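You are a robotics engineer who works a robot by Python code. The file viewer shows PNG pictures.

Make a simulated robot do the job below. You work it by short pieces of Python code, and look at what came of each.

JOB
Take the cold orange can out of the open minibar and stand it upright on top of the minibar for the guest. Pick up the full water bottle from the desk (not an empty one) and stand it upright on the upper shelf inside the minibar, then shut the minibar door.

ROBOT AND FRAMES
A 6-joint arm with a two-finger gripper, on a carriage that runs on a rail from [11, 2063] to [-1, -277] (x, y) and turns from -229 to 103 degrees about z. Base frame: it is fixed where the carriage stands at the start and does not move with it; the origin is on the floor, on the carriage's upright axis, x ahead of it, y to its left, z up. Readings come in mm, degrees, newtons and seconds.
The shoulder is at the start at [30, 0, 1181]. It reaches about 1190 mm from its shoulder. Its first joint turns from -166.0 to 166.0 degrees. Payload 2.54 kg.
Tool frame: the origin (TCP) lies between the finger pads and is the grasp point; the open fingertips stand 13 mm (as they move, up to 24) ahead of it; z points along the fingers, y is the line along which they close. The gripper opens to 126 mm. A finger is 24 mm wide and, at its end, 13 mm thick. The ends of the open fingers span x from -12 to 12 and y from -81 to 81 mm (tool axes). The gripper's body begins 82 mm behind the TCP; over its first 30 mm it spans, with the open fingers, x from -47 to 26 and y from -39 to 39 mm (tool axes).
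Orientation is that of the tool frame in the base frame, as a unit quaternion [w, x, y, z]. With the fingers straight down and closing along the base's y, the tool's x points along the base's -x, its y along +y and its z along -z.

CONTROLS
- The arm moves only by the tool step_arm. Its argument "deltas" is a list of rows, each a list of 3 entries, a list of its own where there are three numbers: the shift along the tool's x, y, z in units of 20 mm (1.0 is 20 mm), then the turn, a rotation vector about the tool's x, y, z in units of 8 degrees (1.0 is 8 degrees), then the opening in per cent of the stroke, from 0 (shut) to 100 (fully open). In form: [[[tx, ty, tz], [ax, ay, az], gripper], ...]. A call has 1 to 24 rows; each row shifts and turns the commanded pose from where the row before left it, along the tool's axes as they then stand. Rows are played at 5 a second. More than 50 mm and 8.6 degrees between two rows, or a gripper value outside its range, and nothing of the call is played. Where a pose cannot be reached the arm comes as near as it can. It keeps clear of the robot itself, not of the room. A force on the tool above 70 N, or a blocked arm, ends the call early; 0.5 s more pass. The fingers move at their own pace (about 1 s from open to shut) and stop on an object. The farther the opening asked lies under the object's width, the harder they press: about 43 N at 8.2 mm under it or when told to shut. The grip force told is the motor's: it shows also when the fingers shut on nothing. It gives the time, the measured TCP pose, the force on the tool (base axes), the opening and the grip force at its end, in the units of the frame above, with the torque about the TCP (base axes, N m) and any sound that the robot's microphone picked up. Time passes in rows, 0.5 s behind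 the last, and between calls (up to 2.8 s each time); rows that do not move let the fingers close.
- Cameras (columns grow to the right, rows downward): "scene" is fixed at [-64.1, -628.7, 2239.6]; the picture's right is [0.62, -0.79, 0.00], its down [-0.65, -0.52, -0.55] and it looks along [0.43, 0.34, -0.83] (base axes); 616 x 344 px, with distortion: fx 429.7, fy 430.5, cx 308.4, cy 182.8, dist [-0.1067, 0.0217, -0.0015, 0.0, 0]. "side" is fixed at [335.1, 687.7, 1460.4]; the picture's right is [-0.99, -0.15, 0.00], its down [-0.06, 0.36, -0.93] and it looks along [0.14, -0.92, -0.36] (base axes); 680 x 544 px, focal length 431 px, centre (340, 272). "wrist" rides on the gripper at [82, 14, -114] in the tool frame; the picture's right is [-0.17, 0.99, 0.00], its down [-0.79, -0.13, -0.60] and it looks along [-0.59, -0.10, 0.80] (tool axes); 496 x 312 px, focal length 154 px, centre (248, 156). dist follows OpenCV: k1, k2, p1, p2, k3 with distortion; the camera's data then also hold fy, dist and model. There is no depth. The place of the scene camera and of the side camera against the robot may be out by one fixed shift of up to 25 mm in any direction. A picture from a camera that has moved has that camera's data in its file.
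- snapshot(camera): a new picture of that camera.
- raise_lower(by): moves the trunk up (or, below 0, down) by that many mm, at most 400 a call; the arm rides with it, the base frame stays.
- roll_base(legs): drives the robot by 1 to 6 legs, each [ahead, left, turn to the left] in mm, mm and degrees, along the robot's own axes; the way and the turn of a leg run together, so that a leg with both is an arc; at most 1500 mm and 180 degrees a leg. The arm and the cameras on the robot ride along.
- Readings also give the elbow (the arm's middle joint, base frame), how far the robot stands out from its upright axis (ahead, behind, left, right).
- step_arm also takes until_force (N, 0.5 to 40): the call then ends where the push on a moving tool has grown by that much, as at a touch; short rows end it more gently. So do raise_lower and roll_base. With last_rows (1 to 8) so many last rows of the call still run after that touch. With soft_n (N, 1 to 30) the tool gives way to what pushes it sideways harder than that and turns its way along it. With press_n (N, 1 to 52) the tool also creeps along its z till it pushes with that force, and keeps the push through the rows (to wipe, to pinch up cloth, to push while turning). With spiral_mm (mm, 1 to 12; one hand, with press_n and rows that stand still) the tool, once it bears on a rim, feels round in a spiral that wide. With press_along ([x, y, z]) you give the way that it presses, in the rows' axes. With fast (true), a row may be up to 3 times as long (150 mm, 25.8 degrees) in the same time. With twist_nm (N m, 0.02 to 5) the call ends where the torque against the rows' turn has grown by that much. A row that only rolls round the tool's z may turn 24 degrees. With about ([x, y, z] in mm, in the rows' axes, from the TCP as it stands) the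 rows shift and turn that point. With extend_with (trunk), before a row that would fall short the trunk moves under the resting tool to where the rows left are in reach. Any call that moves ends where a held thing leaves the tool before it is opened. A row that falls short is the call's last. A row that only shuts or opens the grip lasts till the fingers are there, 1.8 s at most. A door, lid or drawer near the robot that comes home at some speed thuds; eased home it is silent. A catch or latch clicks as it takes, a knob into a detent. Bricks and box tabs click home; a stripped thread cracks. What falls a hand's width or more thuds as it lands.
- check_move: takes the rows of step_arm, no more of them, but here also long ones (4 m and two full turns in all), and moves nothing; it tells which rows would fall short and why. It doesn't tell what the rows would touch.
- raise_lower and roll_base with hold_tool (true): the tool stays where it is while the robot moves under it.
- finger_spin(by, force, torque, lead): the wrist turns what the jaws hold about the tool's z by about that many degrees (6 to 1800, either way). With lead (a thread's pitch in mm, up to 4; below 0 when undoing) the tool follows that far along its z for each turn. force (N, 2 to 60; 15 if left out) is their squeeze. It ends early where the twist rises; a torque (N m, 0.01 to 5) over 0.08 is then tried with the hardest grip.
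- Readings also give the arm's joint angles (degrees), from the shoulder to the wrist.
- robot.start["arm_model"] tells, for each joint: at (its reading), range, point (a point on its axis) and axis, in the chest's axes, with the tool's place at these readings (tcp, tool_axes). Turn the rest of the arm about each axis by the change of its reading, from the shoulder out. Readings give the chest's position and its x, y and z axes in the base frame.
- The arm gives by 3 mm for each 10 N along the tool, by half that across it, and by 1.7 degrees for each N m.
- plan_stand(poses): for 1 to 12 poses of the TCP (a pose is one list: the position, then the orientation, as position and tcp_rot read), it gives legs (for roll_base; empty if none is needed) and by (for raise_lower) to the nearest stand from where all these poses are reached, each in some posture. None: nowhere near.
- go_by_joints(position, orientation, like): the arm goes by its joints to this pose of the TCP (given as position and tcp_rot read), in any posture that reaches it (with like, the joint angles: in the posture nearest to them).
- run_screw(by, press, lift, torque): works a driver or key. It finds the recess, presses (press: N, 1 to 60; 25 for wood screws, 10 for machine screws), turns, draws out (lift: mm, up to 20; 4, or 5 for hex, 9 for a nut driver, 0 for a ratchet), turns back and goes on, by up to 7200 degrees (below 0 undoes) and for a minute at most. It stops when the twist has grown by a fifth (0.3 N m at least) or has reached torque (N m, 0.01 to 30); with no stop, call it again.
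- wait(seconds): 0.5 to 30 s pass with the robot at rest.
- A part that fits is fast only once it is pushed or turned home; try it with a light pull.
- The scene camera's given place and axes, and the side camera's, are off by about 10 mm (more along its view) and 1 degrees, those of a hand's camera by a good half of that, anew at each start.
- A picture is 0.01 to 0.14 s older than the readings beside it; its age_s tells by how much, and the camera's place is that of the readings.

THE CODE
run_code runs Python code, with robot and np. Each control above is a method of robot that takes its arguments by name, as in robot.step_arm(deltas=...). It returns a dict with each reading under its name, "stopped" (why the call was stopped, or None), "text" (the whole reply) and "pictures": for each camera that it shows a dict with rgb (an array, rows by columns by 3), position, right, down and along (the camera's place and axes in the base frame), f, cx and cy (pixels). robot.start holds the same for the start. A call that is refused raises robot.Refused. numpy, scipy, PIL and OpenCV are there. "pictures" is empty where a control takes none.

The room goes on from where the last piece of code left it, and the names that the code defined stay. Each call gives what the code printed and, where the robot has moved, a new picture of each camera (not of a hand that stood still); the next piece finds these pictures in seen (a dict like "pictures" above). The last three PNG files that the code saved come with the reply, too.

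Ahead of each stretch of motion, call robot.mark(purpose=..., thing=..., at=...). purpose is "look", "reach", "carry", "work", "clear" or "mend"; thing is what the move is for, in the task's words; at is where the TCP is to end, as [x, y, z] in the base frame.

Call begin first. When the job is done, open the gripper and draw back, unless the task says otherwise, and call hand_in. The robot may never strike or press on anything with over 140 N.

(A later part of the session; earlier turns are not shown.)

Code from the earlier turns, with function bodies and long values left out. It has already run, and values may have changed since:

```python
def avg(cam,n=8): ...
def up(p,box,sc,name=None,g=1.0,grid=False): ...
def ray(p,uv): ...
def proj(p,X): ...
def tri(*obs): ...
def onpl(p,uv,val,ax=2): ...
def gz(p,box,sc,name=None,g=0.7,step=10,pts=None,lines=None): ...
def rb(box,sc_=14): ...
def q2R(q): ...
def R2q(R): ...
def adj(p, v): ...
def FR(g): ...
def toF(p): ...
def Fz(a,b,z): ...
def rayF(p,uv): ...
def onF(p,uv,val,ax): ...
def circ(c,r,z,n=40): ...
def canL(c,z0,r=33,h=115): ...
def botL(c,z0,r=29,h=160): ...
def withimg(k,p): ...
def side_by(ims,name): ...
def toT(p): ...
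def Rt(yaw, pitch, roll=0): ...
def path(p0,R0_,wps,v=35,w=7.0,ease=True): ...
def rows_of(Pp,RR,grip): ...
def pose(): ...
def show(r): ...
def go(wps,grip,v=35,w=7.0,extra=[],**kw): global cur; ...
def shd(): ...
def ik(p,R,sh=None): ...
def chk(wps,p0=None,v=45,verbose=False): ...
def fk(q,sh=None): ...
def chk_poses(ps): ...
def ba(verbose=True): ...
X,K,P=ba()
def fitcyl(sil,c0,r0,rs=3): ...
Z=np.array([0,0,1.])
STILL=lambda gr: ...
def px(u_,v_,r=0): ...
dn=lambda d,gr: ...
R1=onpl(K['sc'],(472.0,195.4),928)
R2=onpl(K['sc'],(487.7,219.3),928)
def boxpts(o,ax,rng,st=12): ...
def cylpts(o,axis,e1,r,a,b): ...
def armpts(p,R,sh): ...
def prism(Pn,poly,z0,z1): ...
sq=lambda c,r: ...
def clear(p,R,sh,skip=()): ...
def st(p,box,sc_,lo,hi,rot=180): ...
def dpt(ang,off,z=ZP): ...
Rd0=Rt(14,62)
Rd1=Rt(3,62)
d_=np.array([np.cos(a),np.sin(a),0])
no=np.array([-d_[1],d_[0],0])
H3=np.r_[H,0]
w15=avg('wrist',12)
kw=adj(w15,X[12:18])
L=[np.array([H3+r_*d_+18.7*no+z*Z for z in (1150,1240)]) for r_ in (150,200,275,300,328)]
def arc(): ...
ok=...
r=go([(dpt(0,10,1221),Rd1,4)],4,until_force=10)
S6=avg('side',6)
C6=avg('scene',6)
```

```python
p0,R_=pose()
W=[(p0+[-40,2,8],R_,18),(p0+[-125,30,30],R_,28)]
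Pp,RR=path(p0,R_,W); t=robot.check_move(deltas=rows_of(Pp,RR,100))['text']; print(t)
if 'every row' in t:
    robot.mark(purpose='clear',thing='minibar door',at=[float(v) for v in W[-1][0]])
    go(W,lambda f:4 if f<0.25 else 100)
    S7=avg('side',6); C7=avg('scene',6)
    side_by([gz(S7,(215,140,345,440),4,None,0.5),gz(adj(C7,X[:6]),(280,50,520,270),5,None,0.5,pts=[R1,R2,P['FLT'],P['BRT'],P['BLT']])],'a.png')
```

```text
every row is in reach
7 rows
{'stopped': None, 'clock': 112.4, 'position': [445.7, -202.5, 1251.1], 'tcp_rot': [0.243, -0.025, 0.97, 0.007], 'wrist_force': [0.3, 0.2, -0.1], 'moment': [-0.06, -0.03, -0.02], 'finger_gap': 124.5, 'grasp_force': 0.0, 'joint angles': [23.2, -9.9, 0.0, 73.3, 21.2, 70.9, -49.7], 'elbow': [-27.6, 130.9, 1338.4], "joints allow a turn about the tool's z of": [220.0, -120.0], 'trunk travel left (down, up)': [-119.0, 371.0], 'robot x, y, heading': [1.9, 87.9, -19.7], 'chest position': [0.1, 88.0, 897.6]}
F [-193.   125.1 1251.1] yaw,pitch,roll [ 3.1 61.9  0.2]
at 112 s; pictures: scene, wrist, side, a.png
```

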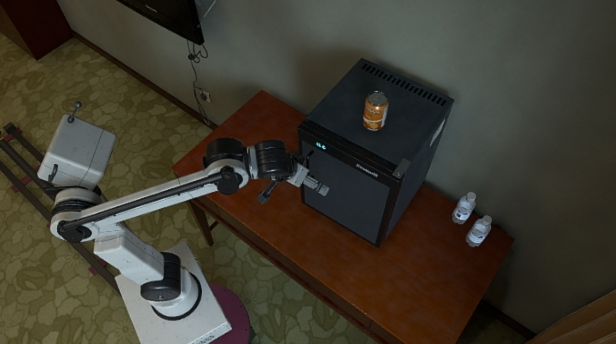

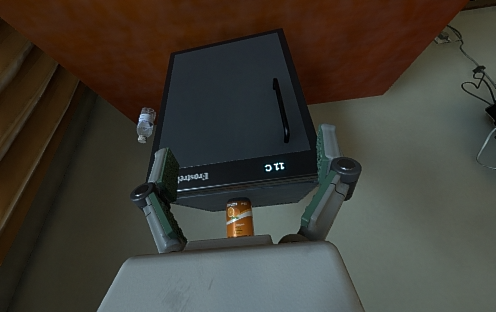

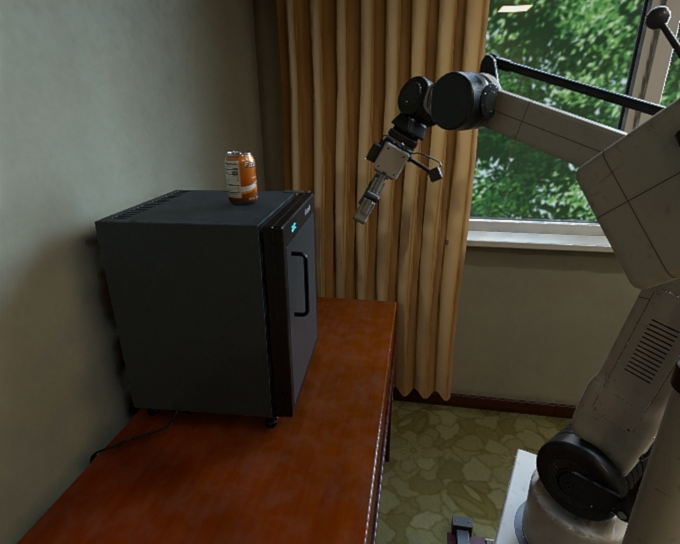

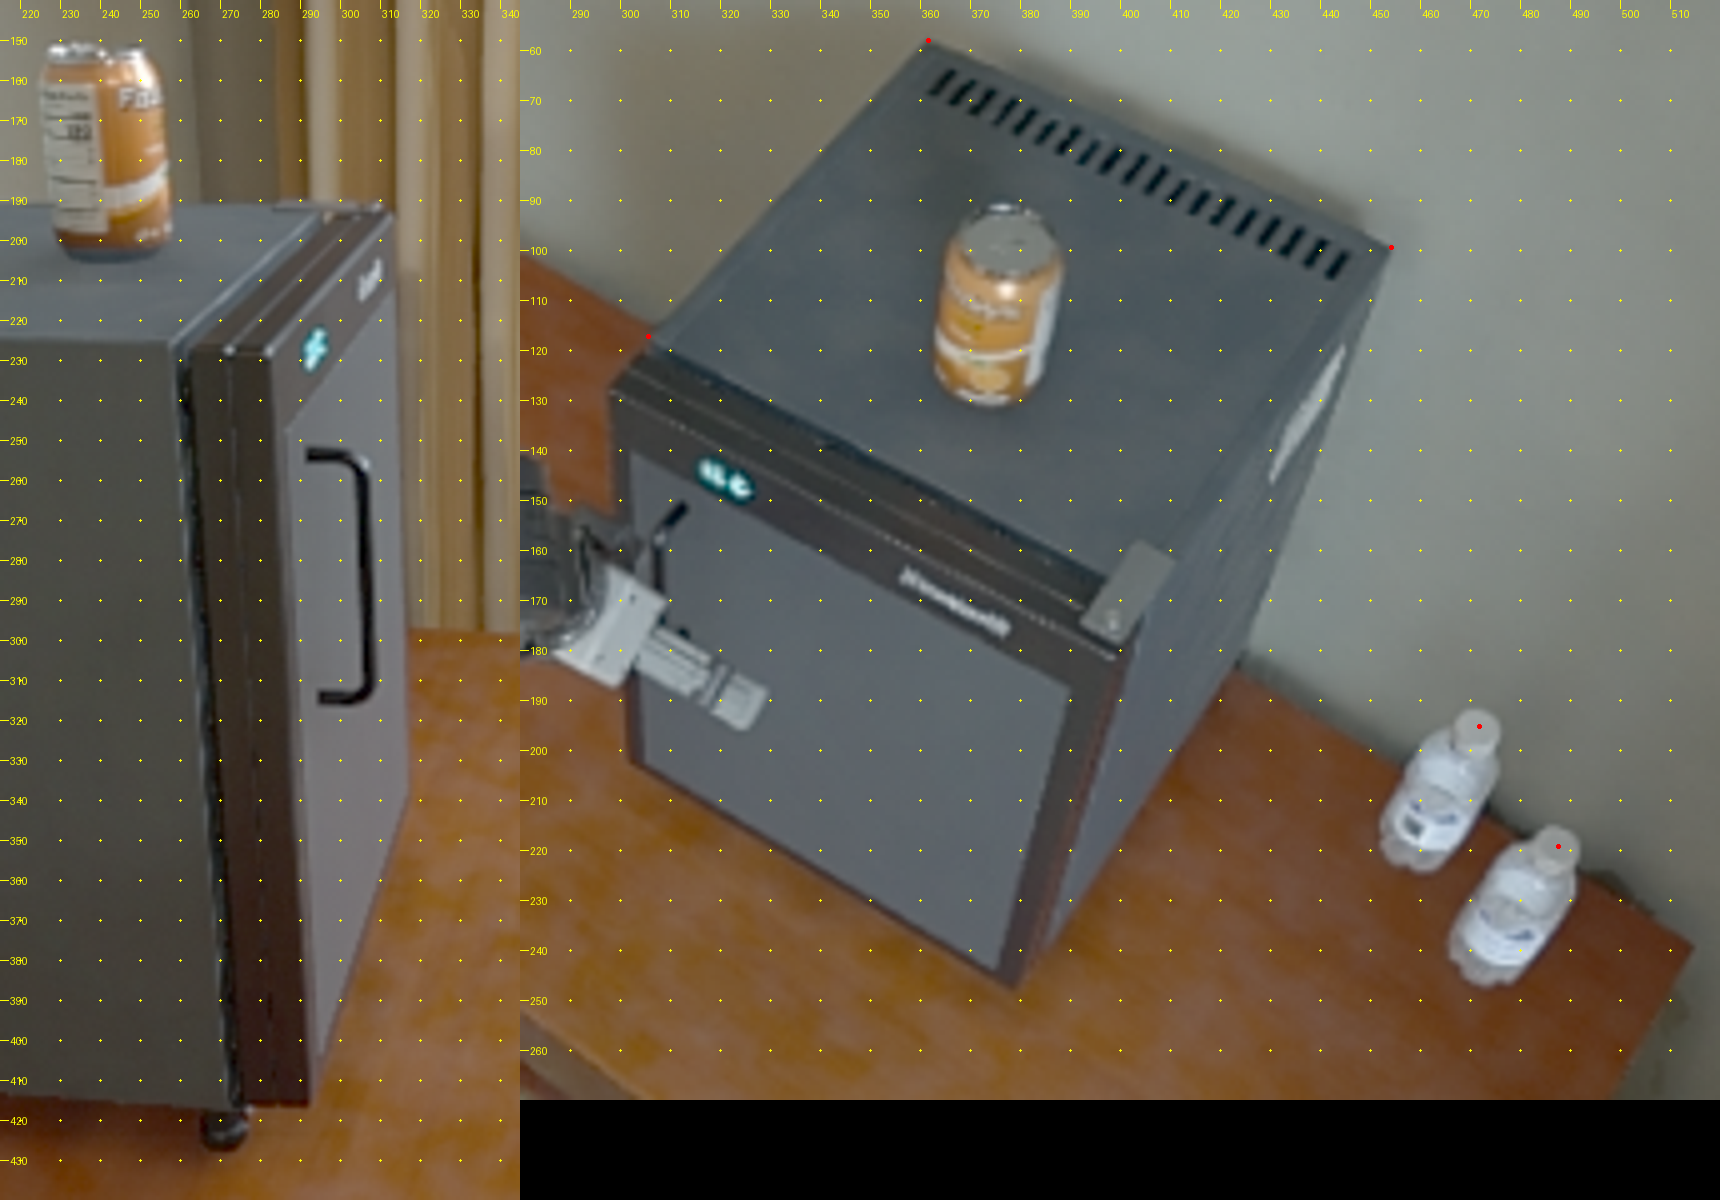

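Request:
hand_in()

```text
Handed in.
```

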